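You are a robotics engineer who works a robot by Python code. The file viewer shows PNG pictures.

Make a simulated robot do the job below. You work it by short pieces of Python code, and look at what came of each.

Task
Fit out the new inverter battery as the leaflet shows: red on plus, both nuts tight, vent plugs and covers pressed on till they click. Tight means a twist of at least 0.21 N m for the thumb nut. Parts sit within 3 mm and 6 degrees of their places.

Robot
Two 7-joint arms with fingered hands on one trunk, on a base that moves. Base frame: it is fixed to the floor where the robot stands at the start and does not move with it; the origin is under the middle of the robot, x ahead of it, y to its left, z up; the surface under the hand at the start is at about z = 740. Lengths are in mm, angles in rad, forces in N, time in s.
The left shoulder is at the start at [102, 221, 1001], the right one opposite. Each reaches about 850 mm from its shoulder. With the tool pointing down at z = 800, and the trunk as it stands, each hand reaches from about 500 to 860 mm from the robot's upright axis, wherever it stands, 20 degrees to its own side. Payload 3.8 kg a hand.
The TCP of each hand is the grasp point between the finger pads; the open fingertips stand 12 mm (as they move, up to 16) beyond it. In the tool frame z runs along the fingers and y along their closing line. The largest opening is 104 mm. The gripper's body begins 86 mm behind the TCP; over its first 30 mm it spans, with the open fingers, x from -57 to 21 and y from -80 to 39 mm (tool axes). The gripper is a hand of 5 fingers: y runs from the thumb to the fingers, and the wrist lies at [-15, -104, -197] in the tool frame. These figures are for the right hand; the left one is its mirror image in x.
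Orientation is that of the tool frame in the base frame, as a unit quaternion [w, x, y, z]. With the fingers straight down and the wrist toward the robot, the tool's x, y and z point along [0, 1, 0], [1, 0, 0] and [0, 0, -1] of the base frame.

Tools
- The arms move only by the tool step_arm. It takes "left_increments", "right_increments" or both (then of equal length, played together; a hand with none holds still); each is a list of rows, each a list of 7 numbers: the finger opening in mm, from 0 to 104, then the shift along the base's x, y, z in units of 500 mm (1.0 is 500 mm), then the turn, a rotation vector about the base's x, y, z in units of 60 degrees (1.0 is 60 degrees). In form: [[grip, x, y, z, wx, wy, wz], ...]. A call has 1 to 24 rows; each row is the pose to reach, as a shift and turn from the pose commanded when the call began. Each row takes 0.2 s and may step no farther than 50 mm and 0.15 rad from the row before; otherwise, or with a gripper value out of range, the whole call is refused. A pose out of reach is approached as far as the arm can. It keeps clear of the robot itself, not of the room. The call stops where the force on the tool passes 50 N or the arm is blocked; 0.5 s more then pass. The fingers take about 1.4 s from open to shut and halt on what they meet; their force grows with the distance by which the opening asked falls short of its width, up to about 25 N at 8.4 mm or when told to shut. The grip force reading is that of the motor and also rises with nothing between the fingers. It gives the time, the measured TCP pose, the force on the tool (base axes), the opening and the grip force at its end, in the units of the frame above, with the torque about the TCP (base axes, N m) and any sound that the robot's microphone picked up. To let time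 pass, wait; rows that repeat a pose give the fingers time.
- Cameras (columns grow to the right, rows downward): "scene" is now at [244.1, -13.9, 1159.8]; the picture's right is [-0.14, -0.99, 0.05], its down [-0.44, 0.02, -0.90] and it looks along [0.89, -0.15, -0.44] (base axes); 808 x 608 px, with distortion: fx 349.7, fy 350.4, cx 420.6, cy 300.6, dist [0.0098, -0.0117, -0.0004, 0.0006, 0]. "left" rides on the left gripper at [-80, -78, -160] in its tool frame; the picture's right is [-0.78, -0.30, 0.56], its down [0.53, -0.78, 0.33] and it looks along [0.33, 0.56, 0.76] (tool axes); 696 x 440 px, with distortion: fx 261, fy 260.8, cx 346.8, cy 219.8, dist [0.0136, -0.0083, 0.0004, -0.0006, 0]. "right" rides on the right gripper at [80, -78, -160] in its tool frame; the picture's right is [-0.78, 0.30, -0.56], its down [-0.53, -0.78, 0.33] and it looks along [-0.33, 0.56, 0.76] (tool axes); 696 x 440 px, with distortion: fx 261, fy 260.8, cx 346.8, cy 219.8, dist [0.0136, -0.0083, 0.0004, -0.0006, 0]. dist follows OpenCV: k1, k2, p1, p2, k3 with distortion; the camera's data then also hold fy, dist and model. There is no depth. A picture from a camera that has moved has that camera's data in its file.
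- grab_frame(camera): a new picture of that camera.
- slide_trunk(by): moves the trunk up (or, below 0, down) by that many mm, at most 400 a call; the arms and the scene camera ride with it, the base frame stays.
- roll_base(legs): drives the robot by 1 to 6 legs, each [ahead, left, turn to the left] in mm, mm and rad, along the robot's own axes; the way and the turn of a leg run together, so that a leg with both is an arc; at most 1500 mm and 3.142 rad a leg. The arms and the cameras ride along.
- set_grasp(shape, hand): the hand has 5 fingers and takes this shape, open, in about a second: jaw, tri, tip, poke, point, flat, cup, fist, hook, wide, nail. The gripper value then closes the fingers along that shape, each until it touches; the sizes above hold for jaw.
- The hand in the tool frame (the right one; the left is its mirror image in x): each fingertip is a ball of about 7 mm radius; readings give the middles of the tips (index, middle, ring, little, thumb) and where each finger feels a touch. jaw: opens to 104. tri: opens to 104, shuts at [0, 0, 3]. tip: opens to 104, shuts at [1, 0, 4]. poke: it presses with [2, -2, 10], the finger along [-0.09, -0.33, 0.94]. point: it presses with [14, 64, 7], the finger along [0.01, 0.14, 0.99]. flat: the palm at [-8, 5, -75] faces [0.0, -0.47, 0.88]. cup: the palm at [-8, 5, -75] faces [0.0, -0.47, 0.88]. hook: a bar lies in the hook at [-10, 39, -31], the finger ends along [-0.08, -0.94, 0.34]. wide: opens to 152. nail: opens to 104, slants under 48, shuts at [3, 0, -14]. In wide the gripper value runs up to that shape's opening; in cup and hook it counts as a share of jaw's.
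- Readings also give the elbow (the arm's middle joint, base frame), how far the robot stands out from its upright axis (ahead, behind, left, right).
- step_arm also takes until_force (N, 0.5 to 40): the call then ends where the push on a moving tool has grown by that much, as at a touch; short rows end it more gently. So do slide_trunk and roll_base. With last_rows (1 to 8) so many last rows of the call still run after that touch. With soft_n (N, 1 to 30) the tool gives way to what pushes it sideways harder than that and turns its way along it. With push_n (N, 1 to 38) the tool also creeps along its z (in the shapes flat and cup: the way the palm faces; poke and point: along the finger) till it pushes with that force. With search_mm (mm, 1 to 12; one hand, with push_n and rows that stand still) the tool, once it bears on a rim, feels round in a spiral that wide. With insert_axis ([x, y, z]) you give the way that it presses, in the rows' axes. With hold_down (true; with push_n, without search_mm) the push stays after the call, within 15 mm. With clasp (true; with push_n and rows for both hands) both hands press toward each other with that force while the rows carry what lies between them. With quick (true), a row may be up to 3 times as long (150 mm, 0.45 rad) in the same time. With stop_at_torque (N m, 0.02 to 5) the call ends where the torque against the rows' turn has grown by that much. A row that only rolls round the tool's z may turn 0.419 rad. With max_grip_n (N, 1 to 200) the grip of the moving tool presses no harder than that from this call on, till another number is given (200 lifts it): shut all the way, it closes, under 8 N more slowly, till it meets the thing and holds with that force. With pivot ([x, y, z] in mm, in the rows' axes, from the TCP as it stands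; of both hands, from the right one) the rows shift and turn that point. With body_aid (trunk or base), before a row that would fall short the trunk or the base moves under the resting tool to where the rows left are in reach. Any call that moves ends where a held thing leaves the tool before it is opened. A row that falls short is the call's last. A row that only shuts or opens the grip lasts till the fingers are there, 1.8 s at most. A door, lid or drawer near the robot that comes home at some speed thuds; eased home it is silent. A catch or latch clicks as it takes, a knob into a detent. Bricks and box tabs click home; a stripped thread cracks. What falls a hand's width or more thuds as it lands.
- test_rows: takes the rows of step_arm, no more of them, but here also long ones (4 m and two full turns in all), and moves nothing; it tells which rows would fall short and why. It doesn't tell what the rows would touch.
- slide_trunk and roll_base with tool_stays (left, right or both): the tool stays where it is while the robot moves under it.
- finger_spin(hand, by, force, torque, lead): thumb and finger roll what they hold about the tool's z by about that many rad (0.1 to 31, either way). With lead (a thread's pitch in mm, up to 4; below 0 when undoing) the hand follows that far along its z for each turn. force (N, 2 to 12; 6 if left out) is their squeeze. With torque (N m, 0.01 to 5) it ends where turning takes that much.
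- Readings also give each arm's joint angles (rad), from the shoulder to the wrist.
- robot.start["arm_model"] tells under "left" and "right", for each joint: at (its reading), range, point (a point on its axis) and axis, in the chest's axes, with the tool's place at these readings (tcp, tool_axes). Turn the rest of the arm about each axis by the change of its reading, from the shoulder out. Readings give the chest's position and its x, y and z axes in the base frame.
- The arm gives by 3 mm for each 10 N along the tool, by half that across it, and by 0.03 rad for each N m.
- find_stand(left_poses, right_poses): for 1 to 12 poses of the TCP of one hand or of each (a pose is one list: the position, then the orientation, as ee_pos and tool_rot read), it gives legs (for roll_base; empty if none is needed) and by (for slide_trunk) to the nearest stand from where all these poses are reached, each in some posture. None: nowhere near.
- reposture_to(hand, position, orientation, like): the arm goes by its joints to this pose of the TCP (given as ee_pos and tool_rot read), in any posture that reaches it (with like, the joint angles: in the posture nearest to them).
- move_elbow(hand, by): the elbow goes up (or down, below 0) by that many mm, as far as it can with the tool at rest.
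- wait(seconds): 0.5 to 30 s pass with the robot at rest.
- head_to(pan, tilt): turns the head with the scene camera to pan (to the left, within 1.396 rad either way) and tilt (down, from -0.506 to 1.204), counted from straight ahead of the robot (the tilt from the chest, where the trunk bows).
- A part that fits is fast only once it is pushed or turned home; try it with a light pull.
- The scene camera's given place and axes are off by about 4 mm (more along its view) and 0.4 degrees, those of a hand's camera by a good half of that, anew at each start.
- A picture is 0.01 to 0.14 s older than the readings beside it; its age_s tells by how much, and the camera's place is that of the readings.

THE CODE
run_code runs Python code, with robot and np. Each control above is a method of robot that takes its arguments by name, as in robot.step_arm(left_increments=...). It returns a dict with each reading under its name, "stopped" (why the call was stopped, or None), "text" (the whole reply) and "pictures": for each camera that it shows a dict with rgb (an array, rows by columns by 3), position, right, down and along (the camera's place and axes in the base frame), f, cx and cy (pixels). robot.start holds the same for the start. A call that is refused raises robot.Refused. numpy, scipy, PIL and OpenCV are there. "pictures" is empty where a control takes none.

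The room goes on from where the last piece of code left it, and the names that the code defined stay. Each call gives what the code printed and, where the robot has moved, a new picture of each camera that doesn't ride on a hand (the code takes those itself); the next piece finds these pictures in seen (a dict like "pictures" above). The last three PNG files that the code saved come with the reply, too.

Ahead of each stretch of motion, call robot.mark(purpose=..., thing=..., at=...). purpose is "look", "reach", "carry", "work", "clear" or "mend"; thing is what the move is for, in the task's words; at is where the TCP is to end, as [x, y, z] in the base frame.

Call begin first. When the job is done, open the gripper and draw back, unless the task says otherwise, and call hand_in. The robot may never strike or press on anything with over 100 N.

Request:
begin()

```text
The code runs in /workdir/runs/start0.
time_s: 0.0
left_ee_pos: [523.2, 259.0, 1179.6]
left_tool_rot: [0.0, 0.707, 0.707, 0.0]
left_contact_force: [0.5, -0.1, -0.1]
left_wrist_torque: [0.02, 0.0, 0.0]
left_opening: 103.8
left_grip_force: 0.0
left_shape: jaw
left_fingertips: [[-6.1, 58.2, 2.8], [11.2, 58.5, 3.8], [28.4, 60.5, 0.0], [43.2, 57.5, -19.1], [0.4, -59.1, 2.2]]
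left_joint angles: [2.356, 0.824, -0.976, 1.503, 1.395, -2.011, 0.599]
left_elbow: [290.3, 417.8, 1111.6]
right_ee_pos: [476.9, -244.6, 1216.9]
right_tool_rot: [0.0, 0.707, 0.707, 0.0]
right_contact_force: [0.2, 0.9, -0.7]
right_wrist_torque: [0.01, 0.04, -0.01]
right_opening: 103.4
right_grip_force: 0.0
right_shape: jaw
right_fingertips: [[5.5, 58.5, 3.4], [-11.5, 59.5, 3.8], [-29.0, 59.0, -0.4], [-42.7, 56.4, -19.0], [0.5, -59.3, 1.8]]
right_joint angles: [2.62, 0.845, -1.189, 1.504, -1.548, 2.011, -2.468]
right_elbow: [256.0, -422.1, 1151.2]
trunk travel left (down, up): [-100.0, 356.0]
robot x, y, heading: [-1.7, 0.2, -0.002]
stands out: [599.0, 316.0, 496.0, 496.0]
chest position: [64.2, -0.2, 1014.8]
chest axes: [[0.9459, 0.0, -0.3246], [0.0, 1.0, 0.0], [0.3246, 0.0, 0.9459]]
head pan, tilt: [-0.148, 0.126]
at 0 s; pictures: scene
```

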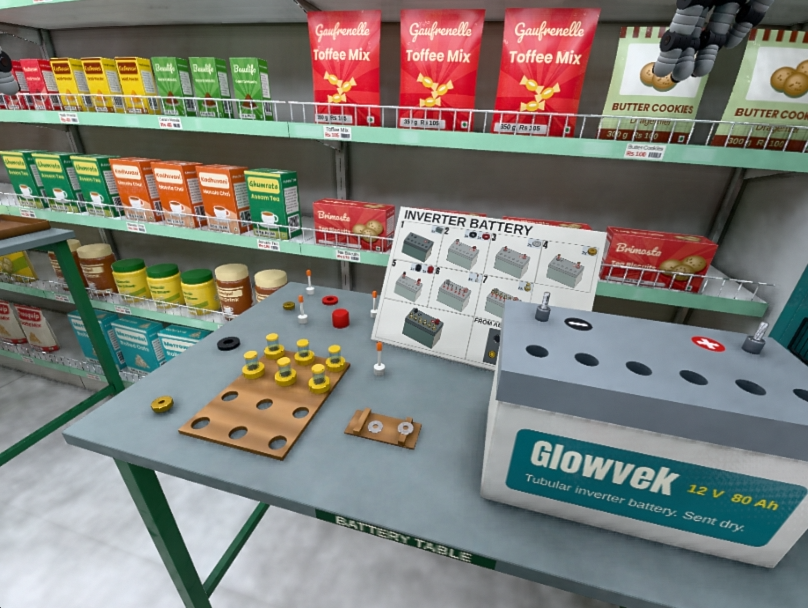

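```python
import numpy as np, cv2
from PIL import Image
print(robot.start.keys())
p=robot.start['pictures']['scene']
print({k:v for k,v in p.items() if k!='rgb'})
def crop(p,x0,y0,x1,y1,s,name):
    im=Image.fromarray(p['rgb'][y0:y1,x0:x1]).resize((int((x1-x0)*s),int((y1-y0)*s)),Image.LANCZOS); im.save(name)
crop(p,360,195,620,380,5,'a.png')
crop(p,140,260,440,470,4,'b.png')
print(robot.start['arm_model'])
```

```text
dict_keys(['stopped', 'text', 'time_s', 'left_ee_pos', 'left_tool_rot', 'left_contact_force', 'left_wrist_torque', 'left_opening', 'left_grip_force', 'left_shape', 'left_fingertips', 'left_joint angles', 'left_elbow', 'right_ee_pos', 'right_tool_rot', 'right_contact_force', 'right_wrist_torque', 'right_opening', 'right_grip_force', 'right_shape', 'right_fingertips', 'right_joint angles', 'right_elbow', 'trunk travel left (down, up)', 'robot x, y, heading', 'stands out', 'chest position', 'chest axes', 'head pan, tilt', 'pictures', 'arm_model'])
{'position': array([ 244.1,  -13.9, 1159.8]), 'right': array([-0.1405, -0.9889,  0.0482]), 'down': array([-0.4388,  0.0185, -0.8984]), 'along': array([ 0.8875, -0.1474, -0.4365]), 'f': 349.7, 'cx': 420.6, 'cy': 300.6, 'fy': 350.4, 'dist': array([ 0.0098, -0.0117, -0.0004,  0.0006,  0.    ]), 'model': 'radial', 'age_s': 0.117}
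{'left': {'at': [2.35532, 0.82397, -0.97529, 1.50203, 1.39434, -2.0101, 0.59952], 'range': [[-1.15192, 2.96706], [-0.40143, 2.56563], [-2.56563, 2.56563], [0.03491, 2.51327], [-2.86234, 2.86234], [-2.00713, 2.00713], [-3.00197, 3.00197]], 'point': [[39.6, 152.1, 0.2], [39.6, 221.1, 0.2], [81.7, 285.4, 42.2], [180.9, 418.7, 164.8], [202.0, 388.0, 267.3], [216.8, 274.1, 458.5], [262.3, 274.1, 427.7]], 'axis': [[0.0, -1.0, 0.0], [-0.7068, 0.0, 0.7074], [-0.4806, -0.7338, -0.4802], [0.8763, -0.3811, -0.2947], [-0.0663, 0.5106, -0.8573], [-0.316, -0.8257, -0.4674], [-0.8284, 0.0, 0.5601]], 'slides': [False, False, False, False, False, False, False], 'tcp': [379.6, 259.1, 305.8], 'tool_axes': [[-0.0001, 1.0, -0.0001], [0.9459, 0.0001, 0.3245], [0.3245, 0.0, -0.9459]]}, 'right': {'at': [2.62044, 0.84491, -1.18874, 1.50412, -1.54811, 2.00992, -2.46772], 'range': [[-1.15192, 2.96706], [-0.40143, 2.56563], [-2.56563, 2.56563], [0.03491, 2.51327], [-2.86234, 2.86234], [-2.00713, 2.00713], [-3.00197, 3.00197]], 'point': [[39.6, -152.1, 0.2], [39.6, -221.1, 0.2], [68.5, -286.6, 50.6], [136.7, -421.3, 191.6], [151.0, -385.3, 293.5], [160.8, -259.3, 477.3], [206.4, -259.3, 446.5]], 'axis': [[0.0, -1.0, 0.0], [0.8674, 0.0, -0.4976], [0.3303, -0.7479, 0.5758], [-0.9436, -0.2475, 0.2199], [0.0439, 0.5648, 0.8241], [-0.3495, 0.7814, -0.5169], [0.8284, 0.0001, -0.5601]], 'slides': [False, False, False, False, False, False, False], 'tcp': [323.6, -244.3, 324.7], 'tool_axes': [[-0.0001, 1.0, 0.0], [0.9459, 0.0001, 0.3246], [0.3246, 0.0, -0.9459]]}}
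at 0 s; pictures: a.png, b.png
```

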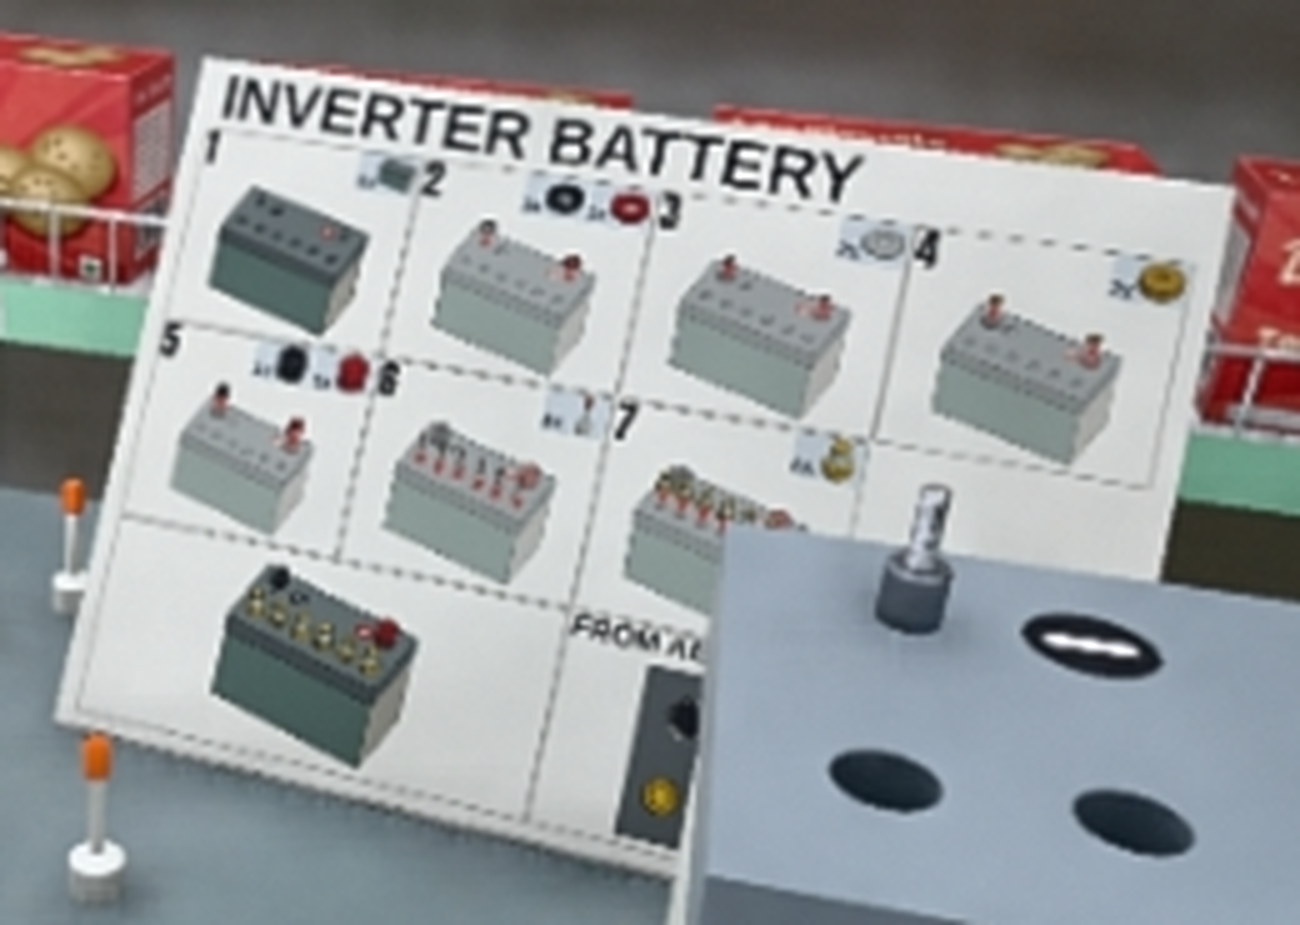

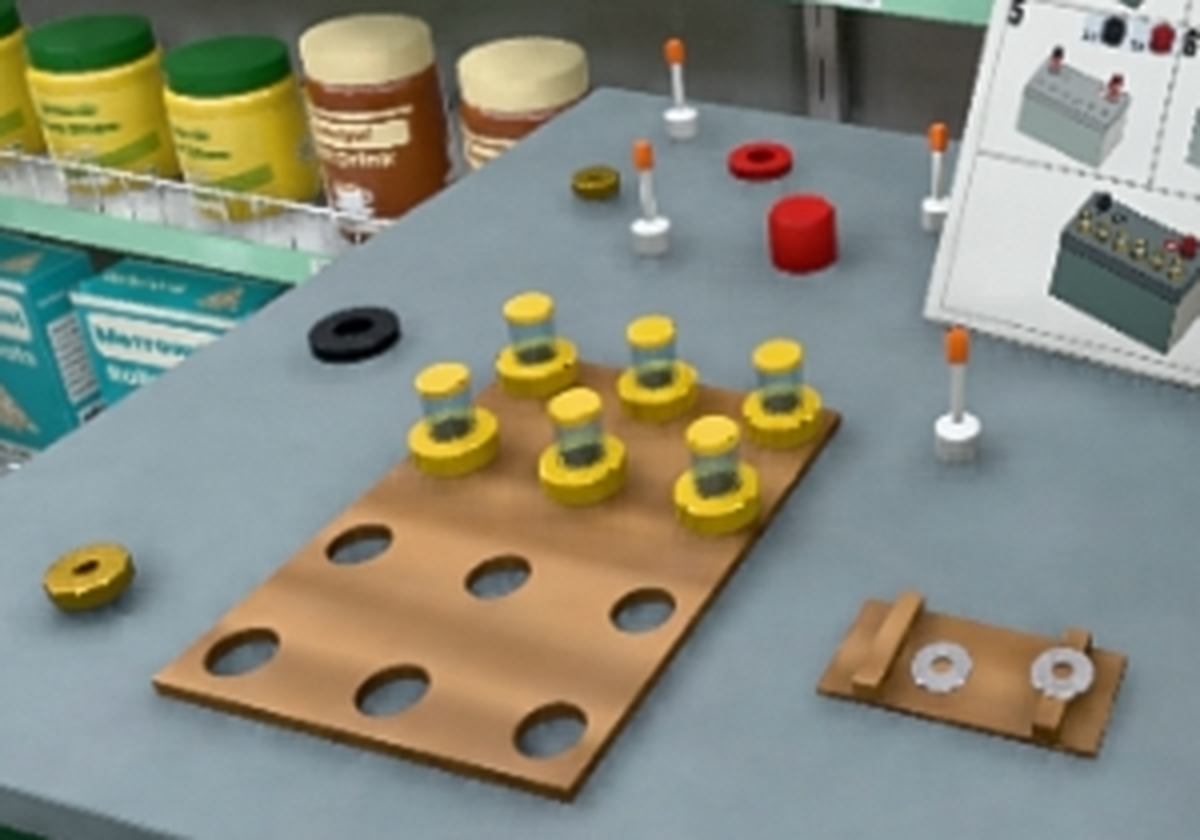

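```python
def G(cam):
    r=robot.grab_frame(camera=cam); return r['pictures'][cam]
L0=G('left'); R0=G('right'); S0=G('scene')
def save(p,name,s=2):
    im=Image.fromarray(p['rgb']); im.resize((int(im.width*s),int(im.height*s)),Image.LANCZOS).save(name)
save(L0,'l.png'); save(R0,'r.png')
for q in (L0,R0): print({k:v for k,v in q.items() if k!='rgb'})
```

```text
{'position': array([ 445.5,  177.2, 1339.8]), 'right': array([-0.2969, -0.7765, -0.5559]), 'down': array([-0.7773,  0.5346, -0.3316]), 'along': array([ 0.5546,  0.3337, -0.7623]), 'f': 261.0, 'cx': 346.8, 'cy': 219.8, 'fy': 260.8, 'dist': array([ 0.0136, -0.0083,  0.0004, -0.0006,  0.    ]), 'model': 'radial', 'age_s': 0.11}
{'position': array([ 398.5, -163. , 1374.1]), 'right': array([ 0.2958, -0.7771,  0.5556]), 'down': array([-0.7775, -0.5337, -0.3327]), 'along': array([ 0.555 , -0.3335, -0.762 ]), 'f': 261.0, 'cx': 346.8, 'cy': 219.8, 'fy': 260.8, 'dist': array([ 0.0136, -0.0083,  0.0004, -0.0006,  0.    ]), 'model': 'radial', 'age_s': 0.096}
at 0 s; pictures: l.png, r.png
```

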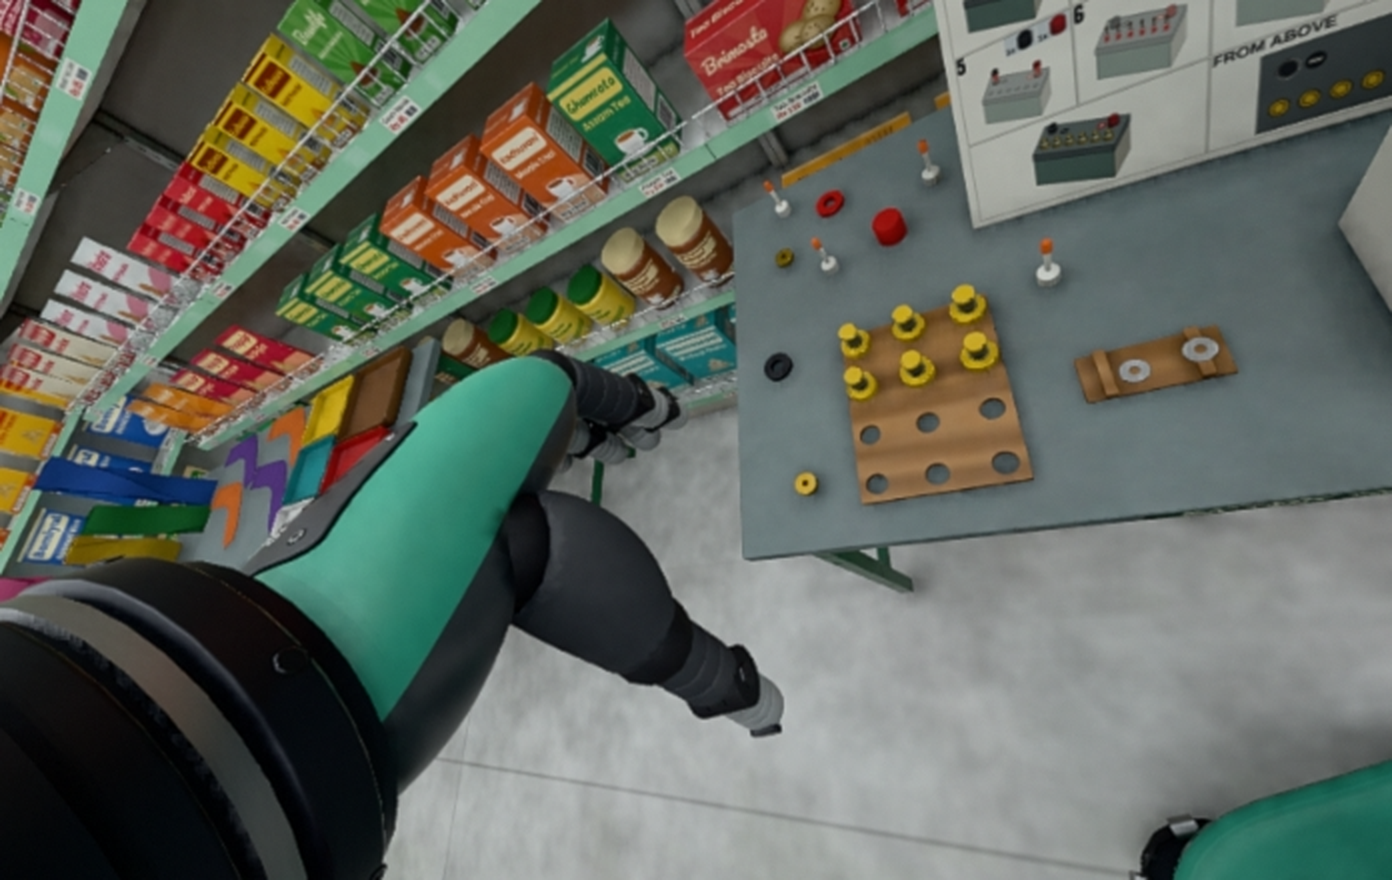

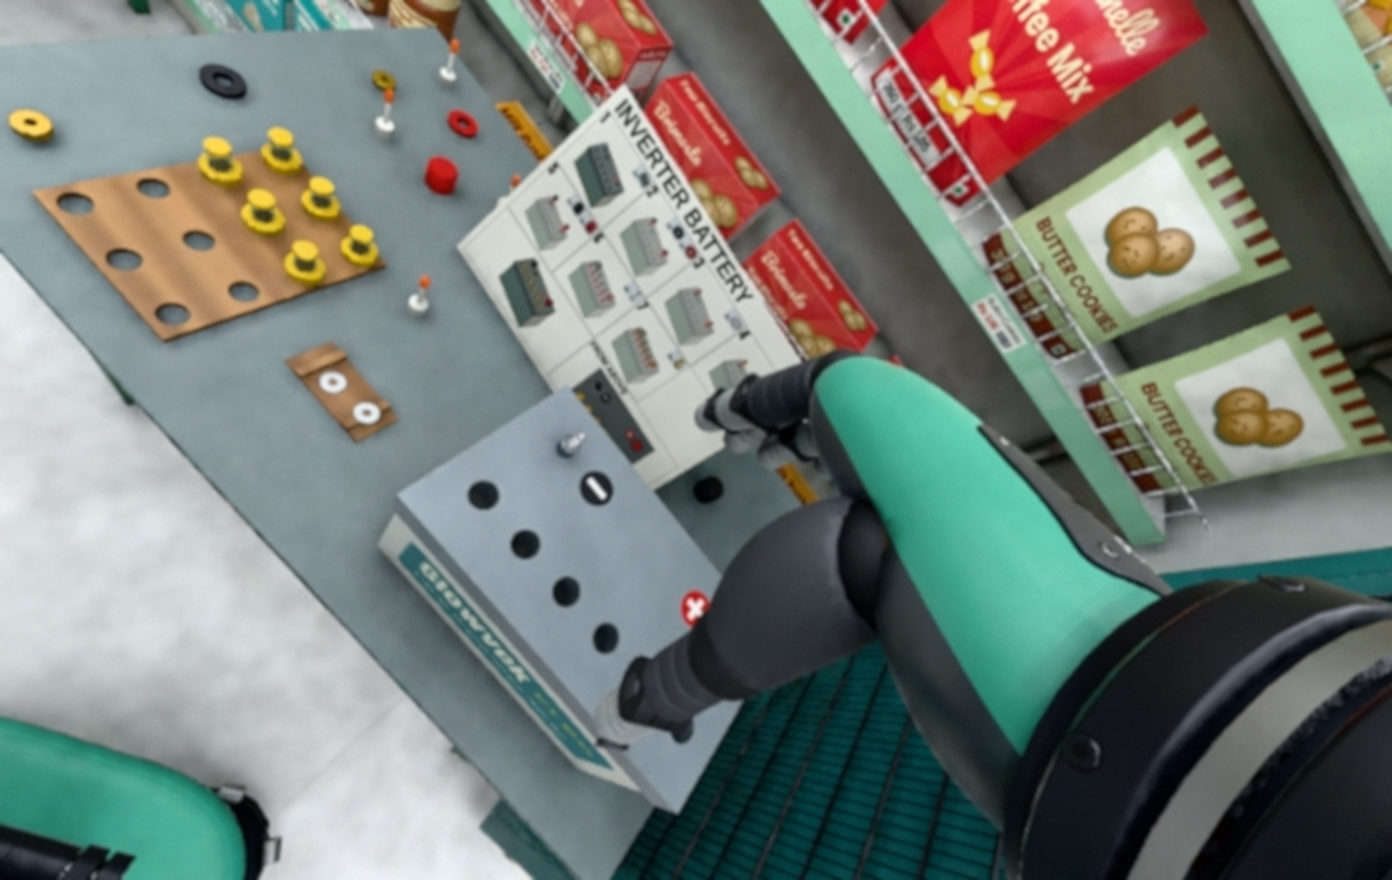

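```python
from scipy.spatial.transform import Rotation as Rot
np.set_printoptions(precision=1,suppress=True,linewidth=160)
def Kd(p): return np.array([[p['f'],0,p['cx']],[0,p['fy'],p['cy']],[0,0,1.]]),np.array(p['dist'],float)
def CR(p): return np.stack([p['right'],p['down'],p['along']],1)
def ray(p,u,v):
    K,d=Kd(p); x=cv2.undistortPoints(np.array([[[u,v]]],float),K,d)[0,0]
    r=CR(p)@np.array([x[0],x[1],1.]); return r/np.linalg.norm(r)
def onz(p,u,v,z):
    r=ray(p,u,v); o=np.array(p['position']); return o+r*(z-o[2])/r[2]
def proj(p,X):
    K,d=Kd(p); X=np.atleast_2d(np.array(X,float)); Xc=(X-p['position'])@CR(p)
    return cv2.projectPoints(Xc,np.zeros(3),np.zeros(3),K,d)[0][:,0].squeeze()
def tri(obs):
    A=np.zeros((3,3));b=np.zeros(3)
    for p,u,v in obs:
        r=ray(p,u,v);M=np.eye(3)-np.outer(r,r);A+=M;b+=M@p['position']
    X=np.linalg.solve(A,b)
    return X,[np.round(proj(p,X)-[u,v],1) for p,u,v in obs]
def crop(p,x0,y0,x1,y1,s,name,grid=True):
    x0,y0,x1,y1=[int(a) for a in (x0,y0,x1,y1)]
    H,W=p['rgb'].shape[:2]; x0=max(x0,0);y0=max(y0,0);x1=min(x1,W);y1=min(y1,H)
    im=np.array(Image.fromarray(p['rgb'][y0:y1,x0:x1]).resize((int((x1-x0)*s),int((y1-y0)*s)),Image.BICUBIC))
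    if grid:
        st=10 if s>=5 else 20
        for x in range((x0//st+1)*st,x1,st):
            X=int((x-x0+.5)*s); cv2.line(im,(X,0),(X,8),(255,0,255),1); cv2.putText(im,str(x),(X-12,20),0,.38,(255,0,255),1)
        for y in range((y0//st+1)*st,y1,st):
            Y=int((y-y0+.5)*s); cv2.line(im,(0,Y),(8,Y),(255,0,255),1); cv2.putText(im,str(y),(10,Y+4),0,.38,(255,0,255),1)
    Image.fromarray(im).save(name); return im
h=lambda u,v:((u+.5)/2-.5,(v+.5)/2-.5)
items={'nut1':((162,403),h(806,483),h(31,124)),
'blackring':((228.5,343),h(778,366),h(223,81)),
'nut2':((289,305),h(784,257),h(383,79)),
'redring':((330,299.5),h(830,203),h(463,123)),
'redcov':((340.5,318),h(889,227),h(441,175)),
'w1':((375.5,426.5),h(1135,370),h(333,382)),
'w2':((405.5,428),h(1200,349),h(367,412)),
'f1top':((379.3,346),h(1047,246),h(425,283)),
'f1bot':((379.3,369),h(1047,274),h(419,303)),
'f2top':((300.7,298.5),h(817,243),h(390,96)),
'f3top':((308.6,273),h(769,187),h(455,47)),
'f4top':((374.5,294),h(923,147),h(516,181)),
'plugA':((250.5,355),h(853,376),h(215,148)),
'plugF':((334.5,349),h(962,295),h(361,235)),
}
for k,(a,b,c) in items.items():
    print(k,*tri([(S0,*a),(L0,*b),(R0,*c)]))
for k,a,c in [('h1',(537,351),h(483,494)),('h2',(586.5,359),h(525,544)),('h3',(638.5,368.5),h(566,591)),('h4',(693.5,377.5),h(606,637)),('minus',(578,324),h(597,488)),('plus',(708,344),h(697,608)),('posttop',(546.5,293.5),h(580,436)),('corner',(505,301),h(570,388)),('corner2',(501,370),h(398,494))]:
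    print(k,*tri([(S0,*a),(R0,*c)]))
print('blackcov',onz(R0,*h(708,489),752))
for uv in [(373,339),(401,207),(606,232)]: print(onz(S0,*uv,740))
print(tri([(S0,373,339),(L0,*h(976,227)),(R0,*h(458,243))]))
print(tri([(S0,401,207),(R0,*h(623,86))]))
crop(S0,480,270,808,440,4,'a.png')
crop(R0,220,150,420,330,6,'b.png')
```

```text
nut1 [716.9 311.8 758.3] [array([-2.2, -0.4]), array([0.5, 0.6]), array([2.4, 0.6])]
blackring [894.1 273.2 753.2] [array([-2. , -0.4]), array([0.5, 0.2]), array([1.6, 0.8])]
nut2 [1052.2  185.7  758.6] [array([-2.3, -0.5]), array([ 0.6, -0. ]), array([1.5, 1.2])]
redring [1089.1   89.8  752.9] [array([-1.7, -0.2]), array([ 0.5, -0.3]), array([0.9, 0.7])]
redcov [971.9  55.4 761.5] [array([-2. , -0.2]), array([ 0.7, -0.1]), array([1.1, 0.7])]
w1 [647.4 -18.3 748.4] [array([-1.8, -0.4]), array([1. , 0.8]), array([1.5, 0.2])]
w2 [633.7 -63.1 754.9] [array([-1.8, -0.4]), array([1.1, 0.6]), array([1.3, 0.2])]
f1top [783.5 -28.9 804. ] [array([-1.7,  0.1]), array([1.2, 0.1]), array([ 1.1, -0.1])]
f1bot [787.2 -28.2 751.4] [array([-1.9, -0.5]), array([0.6, 0.2]), array([1.1, 0.8])]
f2top [985.2 140.8 806.6] [array([-1.6, -0.1]), array([ 0.5, -0.2]), array([0.9, 0.6])]
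f3top [1143.2  146.5  805.4] [array([-1.8, -0. ]), array([ 0.5, -0.6]), array([0.7, 0.9])]
f4top [1007.5  -24.2  804.1] [array([-1.8,  0.1]), array([ 0.8, -0.5]), array([0.8, 0.5])]
plugA [785.9 195.2 794.2] [array([-2.4, -0. ]), array([1. , 0.4]), array([2.1, 0.1])]
plugF [799.   53.5 790.8] [array([-2.1,  0.2]), array([1.3, 0.1]), array([ 1.5, -0.1])]
h1 [ 546.2 -195.8  947.3] [array([-1.5, -0.7]), array([0.4, 1. ])]
h2 [ 526.7 -243.7  947.7] [array([-1.2, -0.5]), array([0.2, 0.7])]
h3 [ 508.6 -292.1  946. ] [array([-1.6, -0.5]), array([0.2, 0.9])]
h4 [ 490.1 -340.4  945.8] [array([-2. , -0.6]), array([0.2, 1. ])]
minus [ 602.  -277.7  946.8] [array([-1.2, -0.4]), array([0.3, 0.8])]
plus [ 549.3 -417.   944.6] [array([-1.9, -0.5]), array([0.3, 1. ])]
posttop [ 618.1 -234.9  983. ] [array([-1. , -0.4]), array([0.3, 0.7])]
corner [ 680.8 -211.2  941.9] [array([-0.1, -0. ]), array([0. , 0.1])]
corner2 [ 516.6 -144.4  946.4] [array([-0.9, -0.4]), array([0.3, 0.6])]
blackcov [ 790.1 -486.1  752. ]
[909.7 -22.2 740. ]
[2375.3 -217.9  740. ]
[ 1844.8 -1213.6   740. ]
(array([897.9, -15.9, 750.4]), [array([-2.9, -1.1]), array([ 0.4, -0.2]), array([1.4, 2.1])])
(array([1017.6,  -86. , 1008.6]), [array([-0.9, -0.6]), array([0.4, 1.1])])
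at 0 s; pictures: a.png, b.png
```

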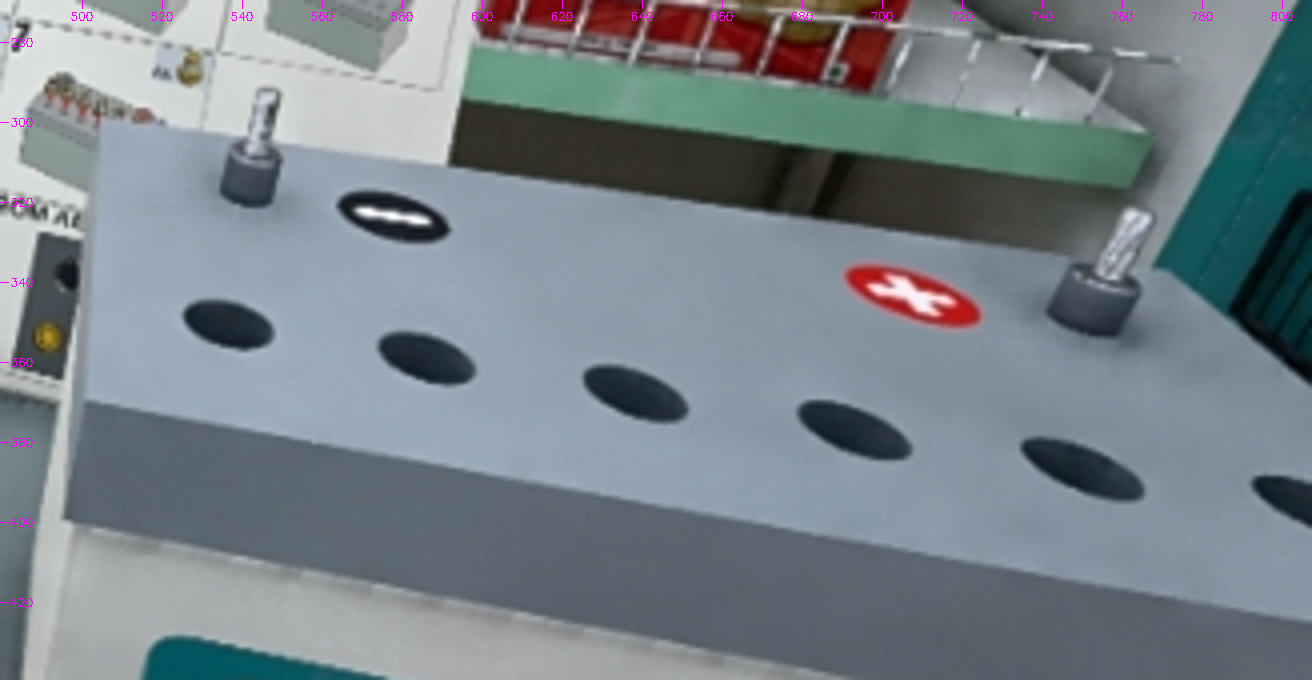

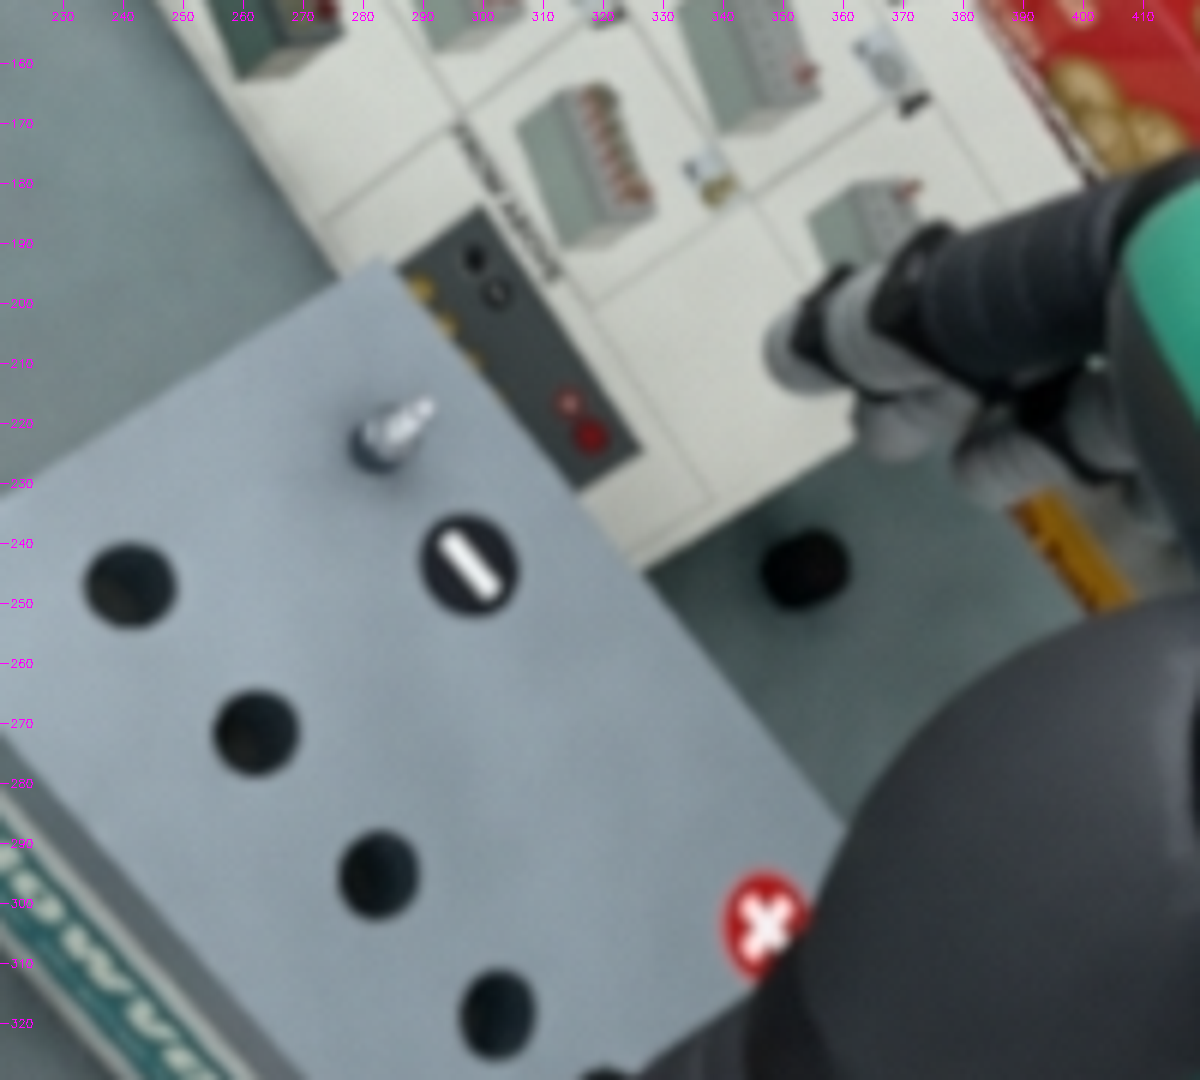

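```python
th=np.radians(-21.2); eu=np.array([np.cos(th),np.sin(th),0]); ev=np.array([-np.sin(th),np.cos(th),0])
T=lambda X: np.array([np.dot(X,eu),np.dot(X,ev),X[2]])
Ti=lambda u,v,z: eu*u+ev*v+np.array([0,0,z])
def ortho(p,z,u0,u1,v0,v1,s):
    U,V=np.meshgrid(np.arange(u1,u0,-1/s),np.arange(v1,v0,-1/s),indexing='ij')
    X=U[...,None]*eu+V[...,None]*ev+np.array([0,0,z])
    Xc=(X-p['position'])@CR(p); x=Xc[...,0]/Xc[...,2]; y=Xc[...,1]/Xc[...,2]
    k1,k2,p1,p2,k3=p['dist']; r2=x*x+y*y; f=1+k1*r2+k2*r2*r2
    xd=x*f+2*p1*x*y+p2*(r2+2*x*x); yd=y*f+p1*(r2+2*y*y)+2*p2*x*y
    mx=(xd*p['f']+p['cx']).astype('f4'); my=(yd*p['fy']+p['cy']).astype('f4'); mx[(Xc[...,2]<=0)|(r2>4)]=-10
    return cv2.remap(p['rgb'],mx,my,cv2.INTER_CUBIC)
def ogrid(im,u0,u1,v0,v1,s,st=100):
    im=im.copy()
    for u in range(int(np.ceil(u0/st))*st,int(u1),st):
        y=int((u1-u)*s); cv2.line(im,(0,y),(im.shape[1],y),(255,0,255),1); cv2.putText(im,str(u),(2,y-2),0,.45,(255,255,0),1)
    for v in range(int(np.ceil(v0/st))*st,int(v1),st):
        x=int((v1-v)*s); cv2.line(im,(x,0),(x,im.shape[0]),(255,0,255),1); cv2.putText(im,str(v),(x+2,12),0,.45,(255,255,0),1)
    return im
for q,n in ((S0,'a'),(L0,'b'),(R0,'c')):
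    Image.fromarray(ogrid(ortho(q,742,300,1300,-500,800,1),300,1300,-500,800,1)).save(n+'.png')
```

```text
at 0 s; pictures: a.png, b.png, c.png
```

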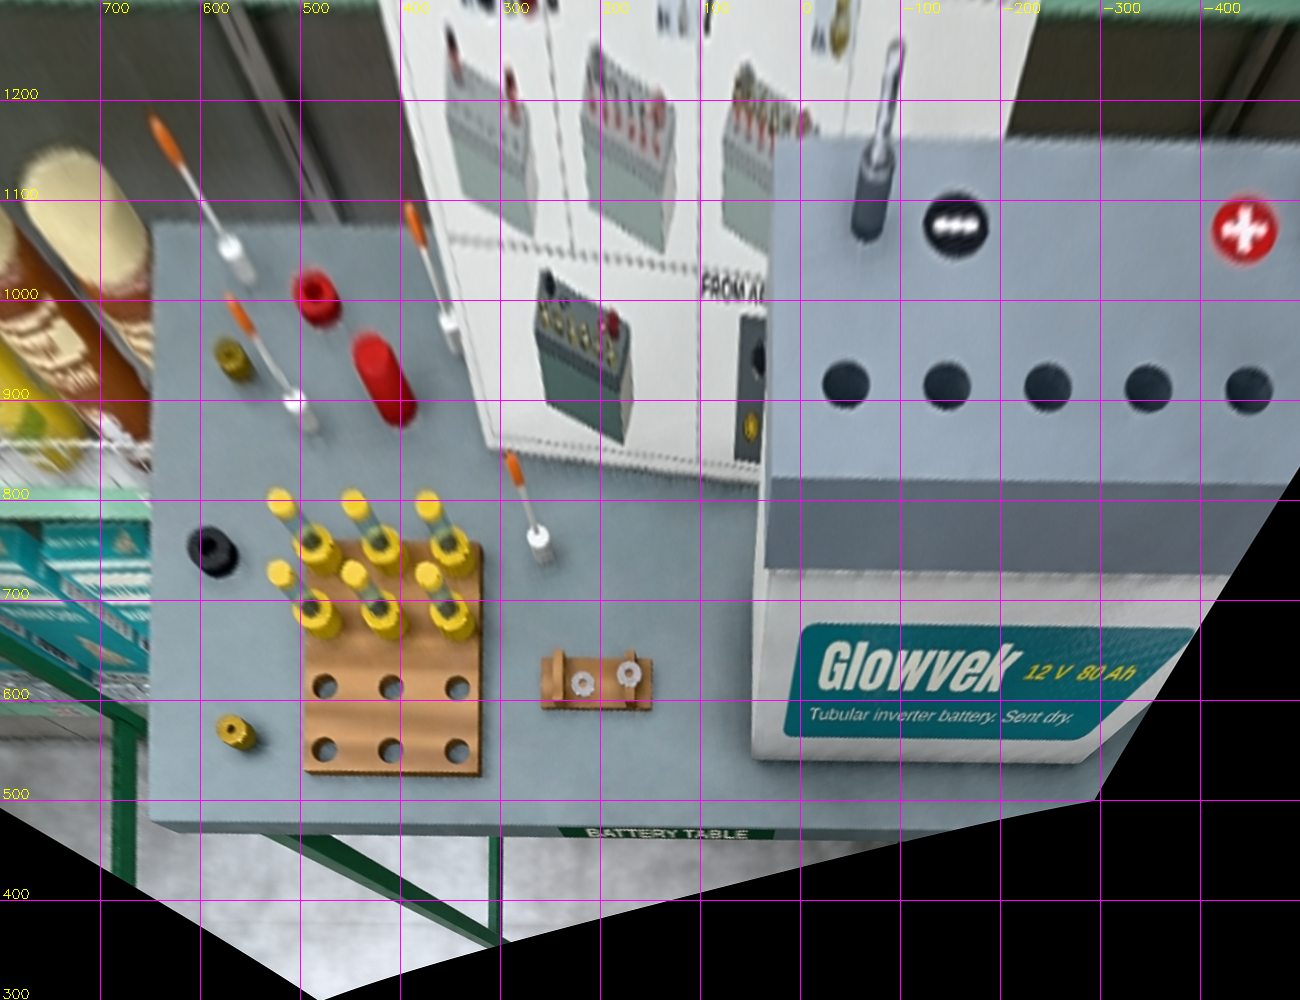

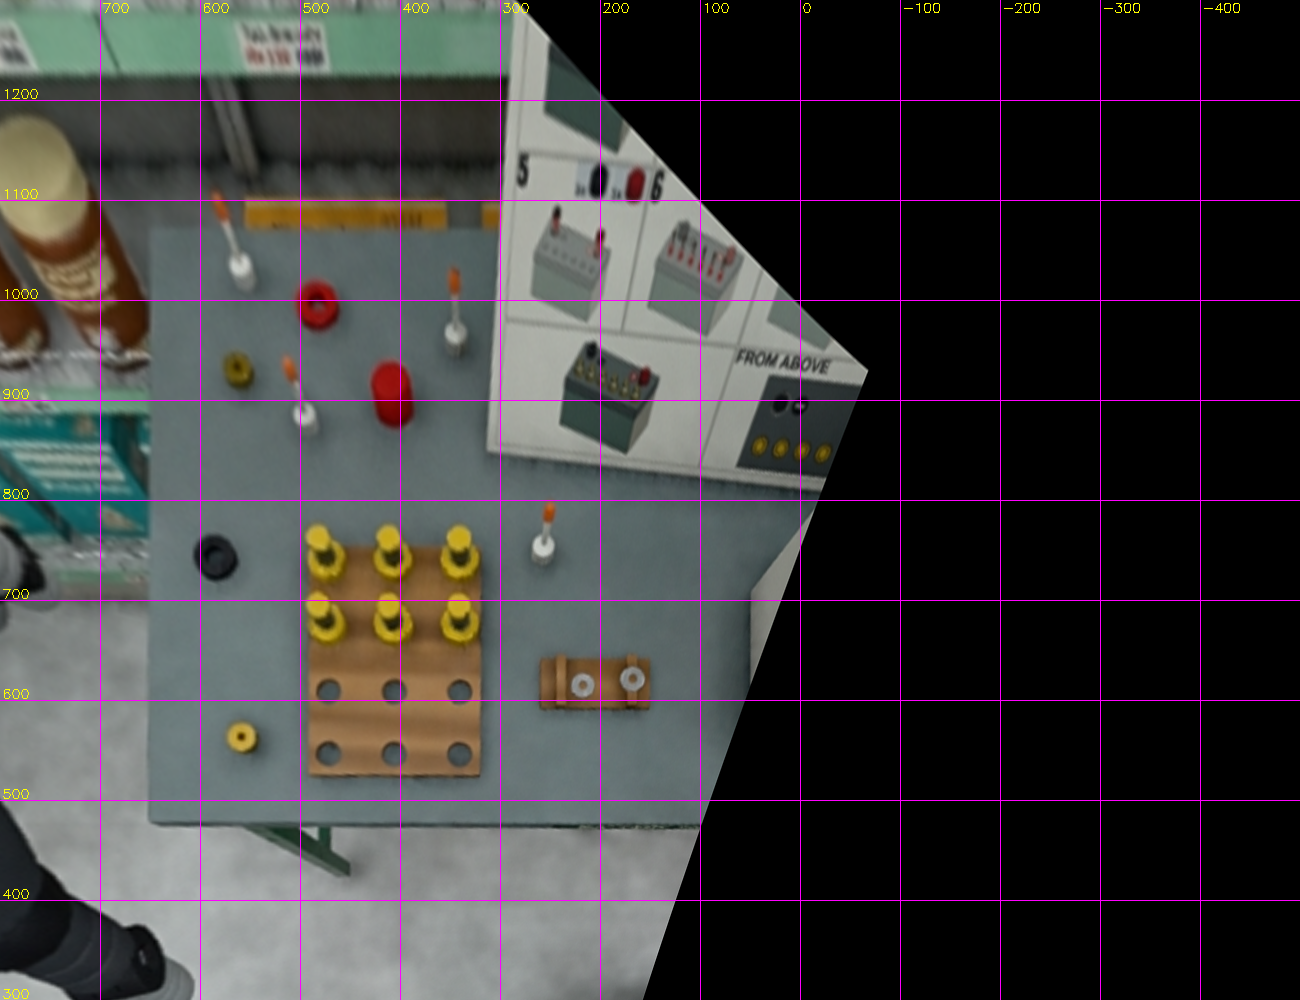

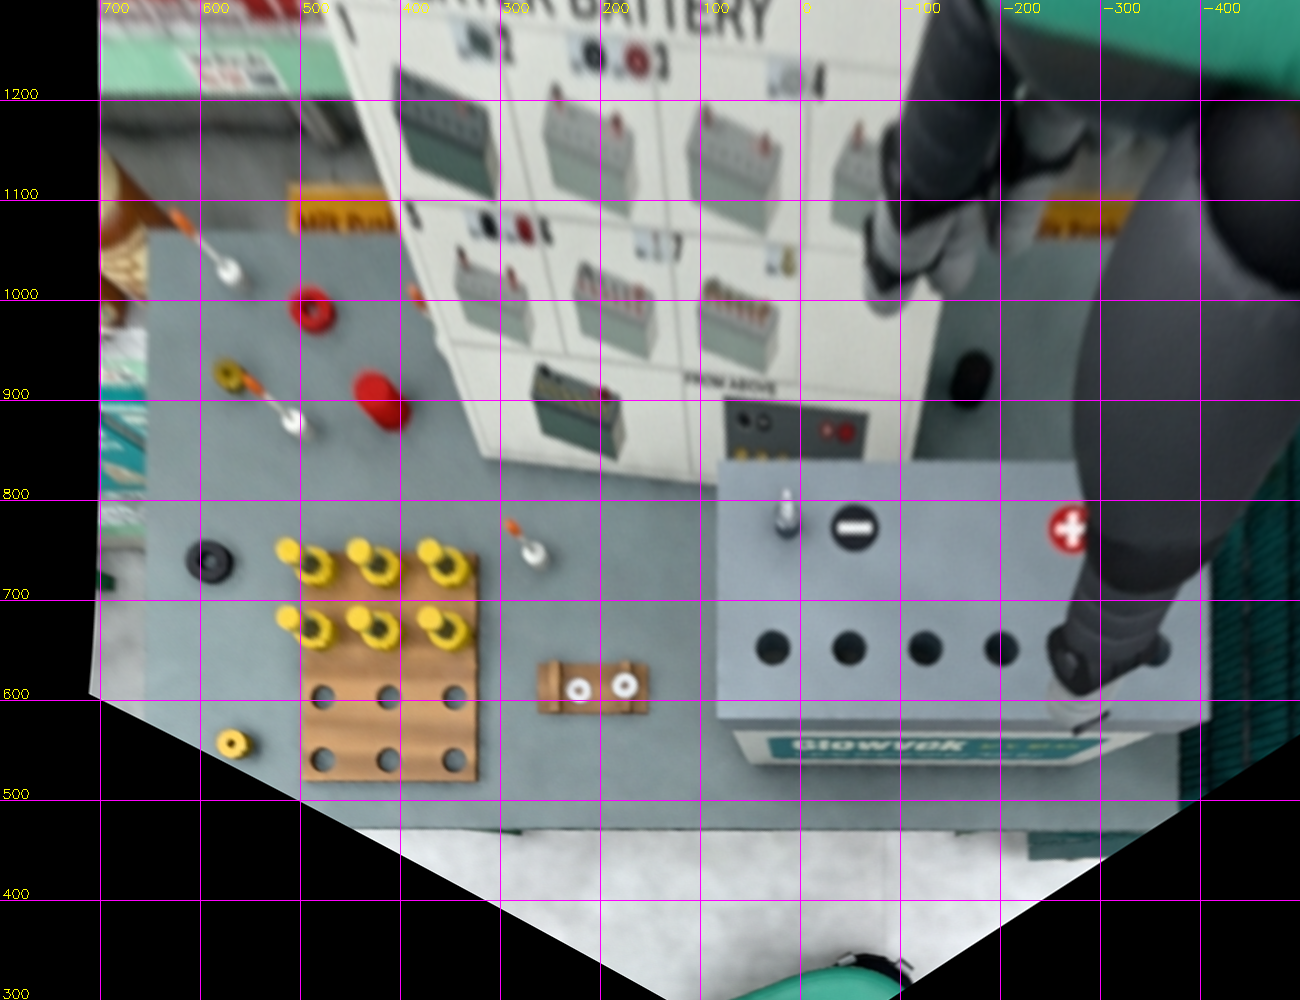

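```python
def Rdown(yaw):
    # tool down, tool y (thumb->fingers) pointing along heading yaw (rad, base frame)
    return Rot.from_euler('z',yaw).as_matrix()@np.array([[0,1,0],[1,0,0],[0,0,-1.]])
def quat(R):
    q=Rot.from_matrix(R).as_quat(); return [float(q[3]),float(q[0]),float(q[1]),float(q[2])]
def qR(q): return Rot.from_quat([q[1],q[2],q[3],q[0]]).as_matrix()
def pose(X,yaw): return [float(a) for a in X]+quat(Rdown(yaw))
d=np.radians
tests={'blackring+minus':[pose(Ti(735,585,745),th),pose(Ti(661,4,1010),th-d(45))],
'redring':[pose(Ti(985,480,745),th)],
'far float':[pose(Ti(1013,552,780),th)],
'far+plus':[pose(Ti(1013,552,780),th),pose(Ti(661,-235,1010),th-d(60))],
'near':[pose(Ti(560,560,745),th),pose(Ti(615,217,745),th-d(20)),pose(Ti(580,-245,1010),th-d(70)),pose(Ti(580,15,1010),th-d(50))]}
for k,v in tests.items():
    r=robot.find_stand(left_poses=v); print(k,r['text'])
r=robot.find_stand(right_poses=[pose(Ti(912,-168,760),th)]); print(r)
# shelf
print(T(tri([(S0,269,245),(L0,*h(655,184))])[0]))
```

```text
blackring+minus legs: [[225.0, 0.0, 0.0]]
by: 0.0
redring legs: [[375.0, 75.0, 0.0], [0.0, 0.0, -0.262]]
by: 0.0
far float legs: [[375.0, 0.0, 0.0], [0.0, 0.0, -0.524]]
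by: 0.0
far+plus legs: [[375.0, 75.0, 0.0], [0.0, 0.0, -1.047]]
by: 0.0
near legs: [[150.0, -150.0, 0.0]]
by: 0.0
{'stopped': None, 'text': 'legs: [[75.0, -75.0, 0.0]]\nby: -100.0', 'legs': [[75.0, -75.0, 0.0]], 'by': -100.0, 'pictures': {}}
[1157.5  765.8  812.4]
at 0 s; pictures: scene
```

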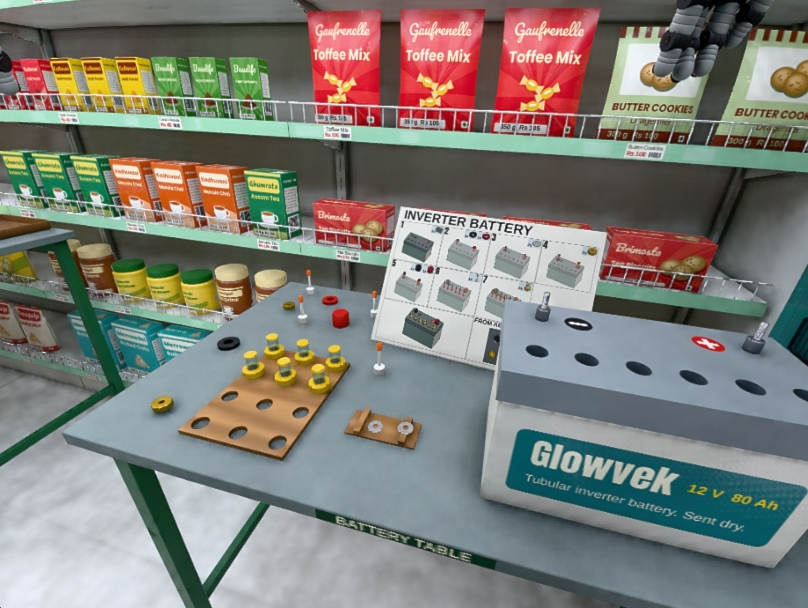

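```python
robot.mark(purpose="look",thing="room between the base and the table",at=[523,259,1180])
r=robot.head_to(pan=-0.37,tilt=0.8)
print(r['text'])
S1=G('scene'); save(S1,'a.png',1.7)
print({k:v for k,v in S1.items() if k!='rgb'})
```

```text
time_s: 1.4
left_ee_pos: [523.1, 259.0, 1179.6]
left_tool_rot: [0.0, 0.707, 0.707, 0.0]
left_contact_force: [-0.9, 0.0, 0.7]
left_wrist_torque: [0.0, -0.01, 0.03]
left_opening: 103.8
left_grip_force: 0.0
left_shape: jaw
left_fingertips: [[-6.1, 58.2, 2.8], [11.2, 58.5, 3.8], [28.4, 60.5, 0.0], [43.2, 57.5, -19.1], [0.4, -59.1, 2.2]]
left_joint angles: [2.356, 0.824, -0.976, 1.503, 1.395, -2.011, 0.599]
left_elbow: [290.3, 417.8, 1111.6]
right_ee_pos: [476.8, -244.6, 1217.0]
right_tool_rot: [0.0, 0.707, 0.707, 0.0]
right_contact_force: [-0.1, 0.0, 0.8]
right_wrist_torque: [0.01, 0.0, 0.0]
right_opening: 103.4
right_grip_force: 0.0
right_shape: jaw
right_fingertips: [[5.5, 58.5, 3.4], [-11.5, 59.5, 3.8], [-29.0, 59.0, -0.4], [-42.7, 56.4, -19.0], [0.5, -59.3, 1.8]]
right_joint angles: [2.62, 0.845, -1.189, 1.504, -1.548, 2.011, -2.468]
right_elbow: [256.0, -422.1, 1151.2]
trunk travel left (down, up): [-100.0, 356.0]
robot x, y, heading: [-1.7, 0.2, -0.002]
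stands out: [599.0, 316.0, 496.0, 496.0]
chest position: [64.2, -0.2, 1014.8]
chest axes: [[0.9459, 0.0, -0.3246], [0.0, 1.0, 0.0], [0.3246, 0.0, 0.9459]]
head pan, tilt: [-0.368, 0.798]
{'position': array([ 208.5,  -29.4, 1107.2]), 'right': array([-0.3, -0.9,  0.1]), 'down': array([-0.9,  0.3, -0.4]), 'along': array([ 0.4, -0.3, -0.9]), 'f': 349.7, 'cx': 420.6, 'cy': 300.6, 'fy': 350.4, 'dist': array([ 0., -0., -0.,  0.,  0.]), 'model': 'radial', 'age_s': 0.101}
at 1 s; pictures: scene, a.png
```

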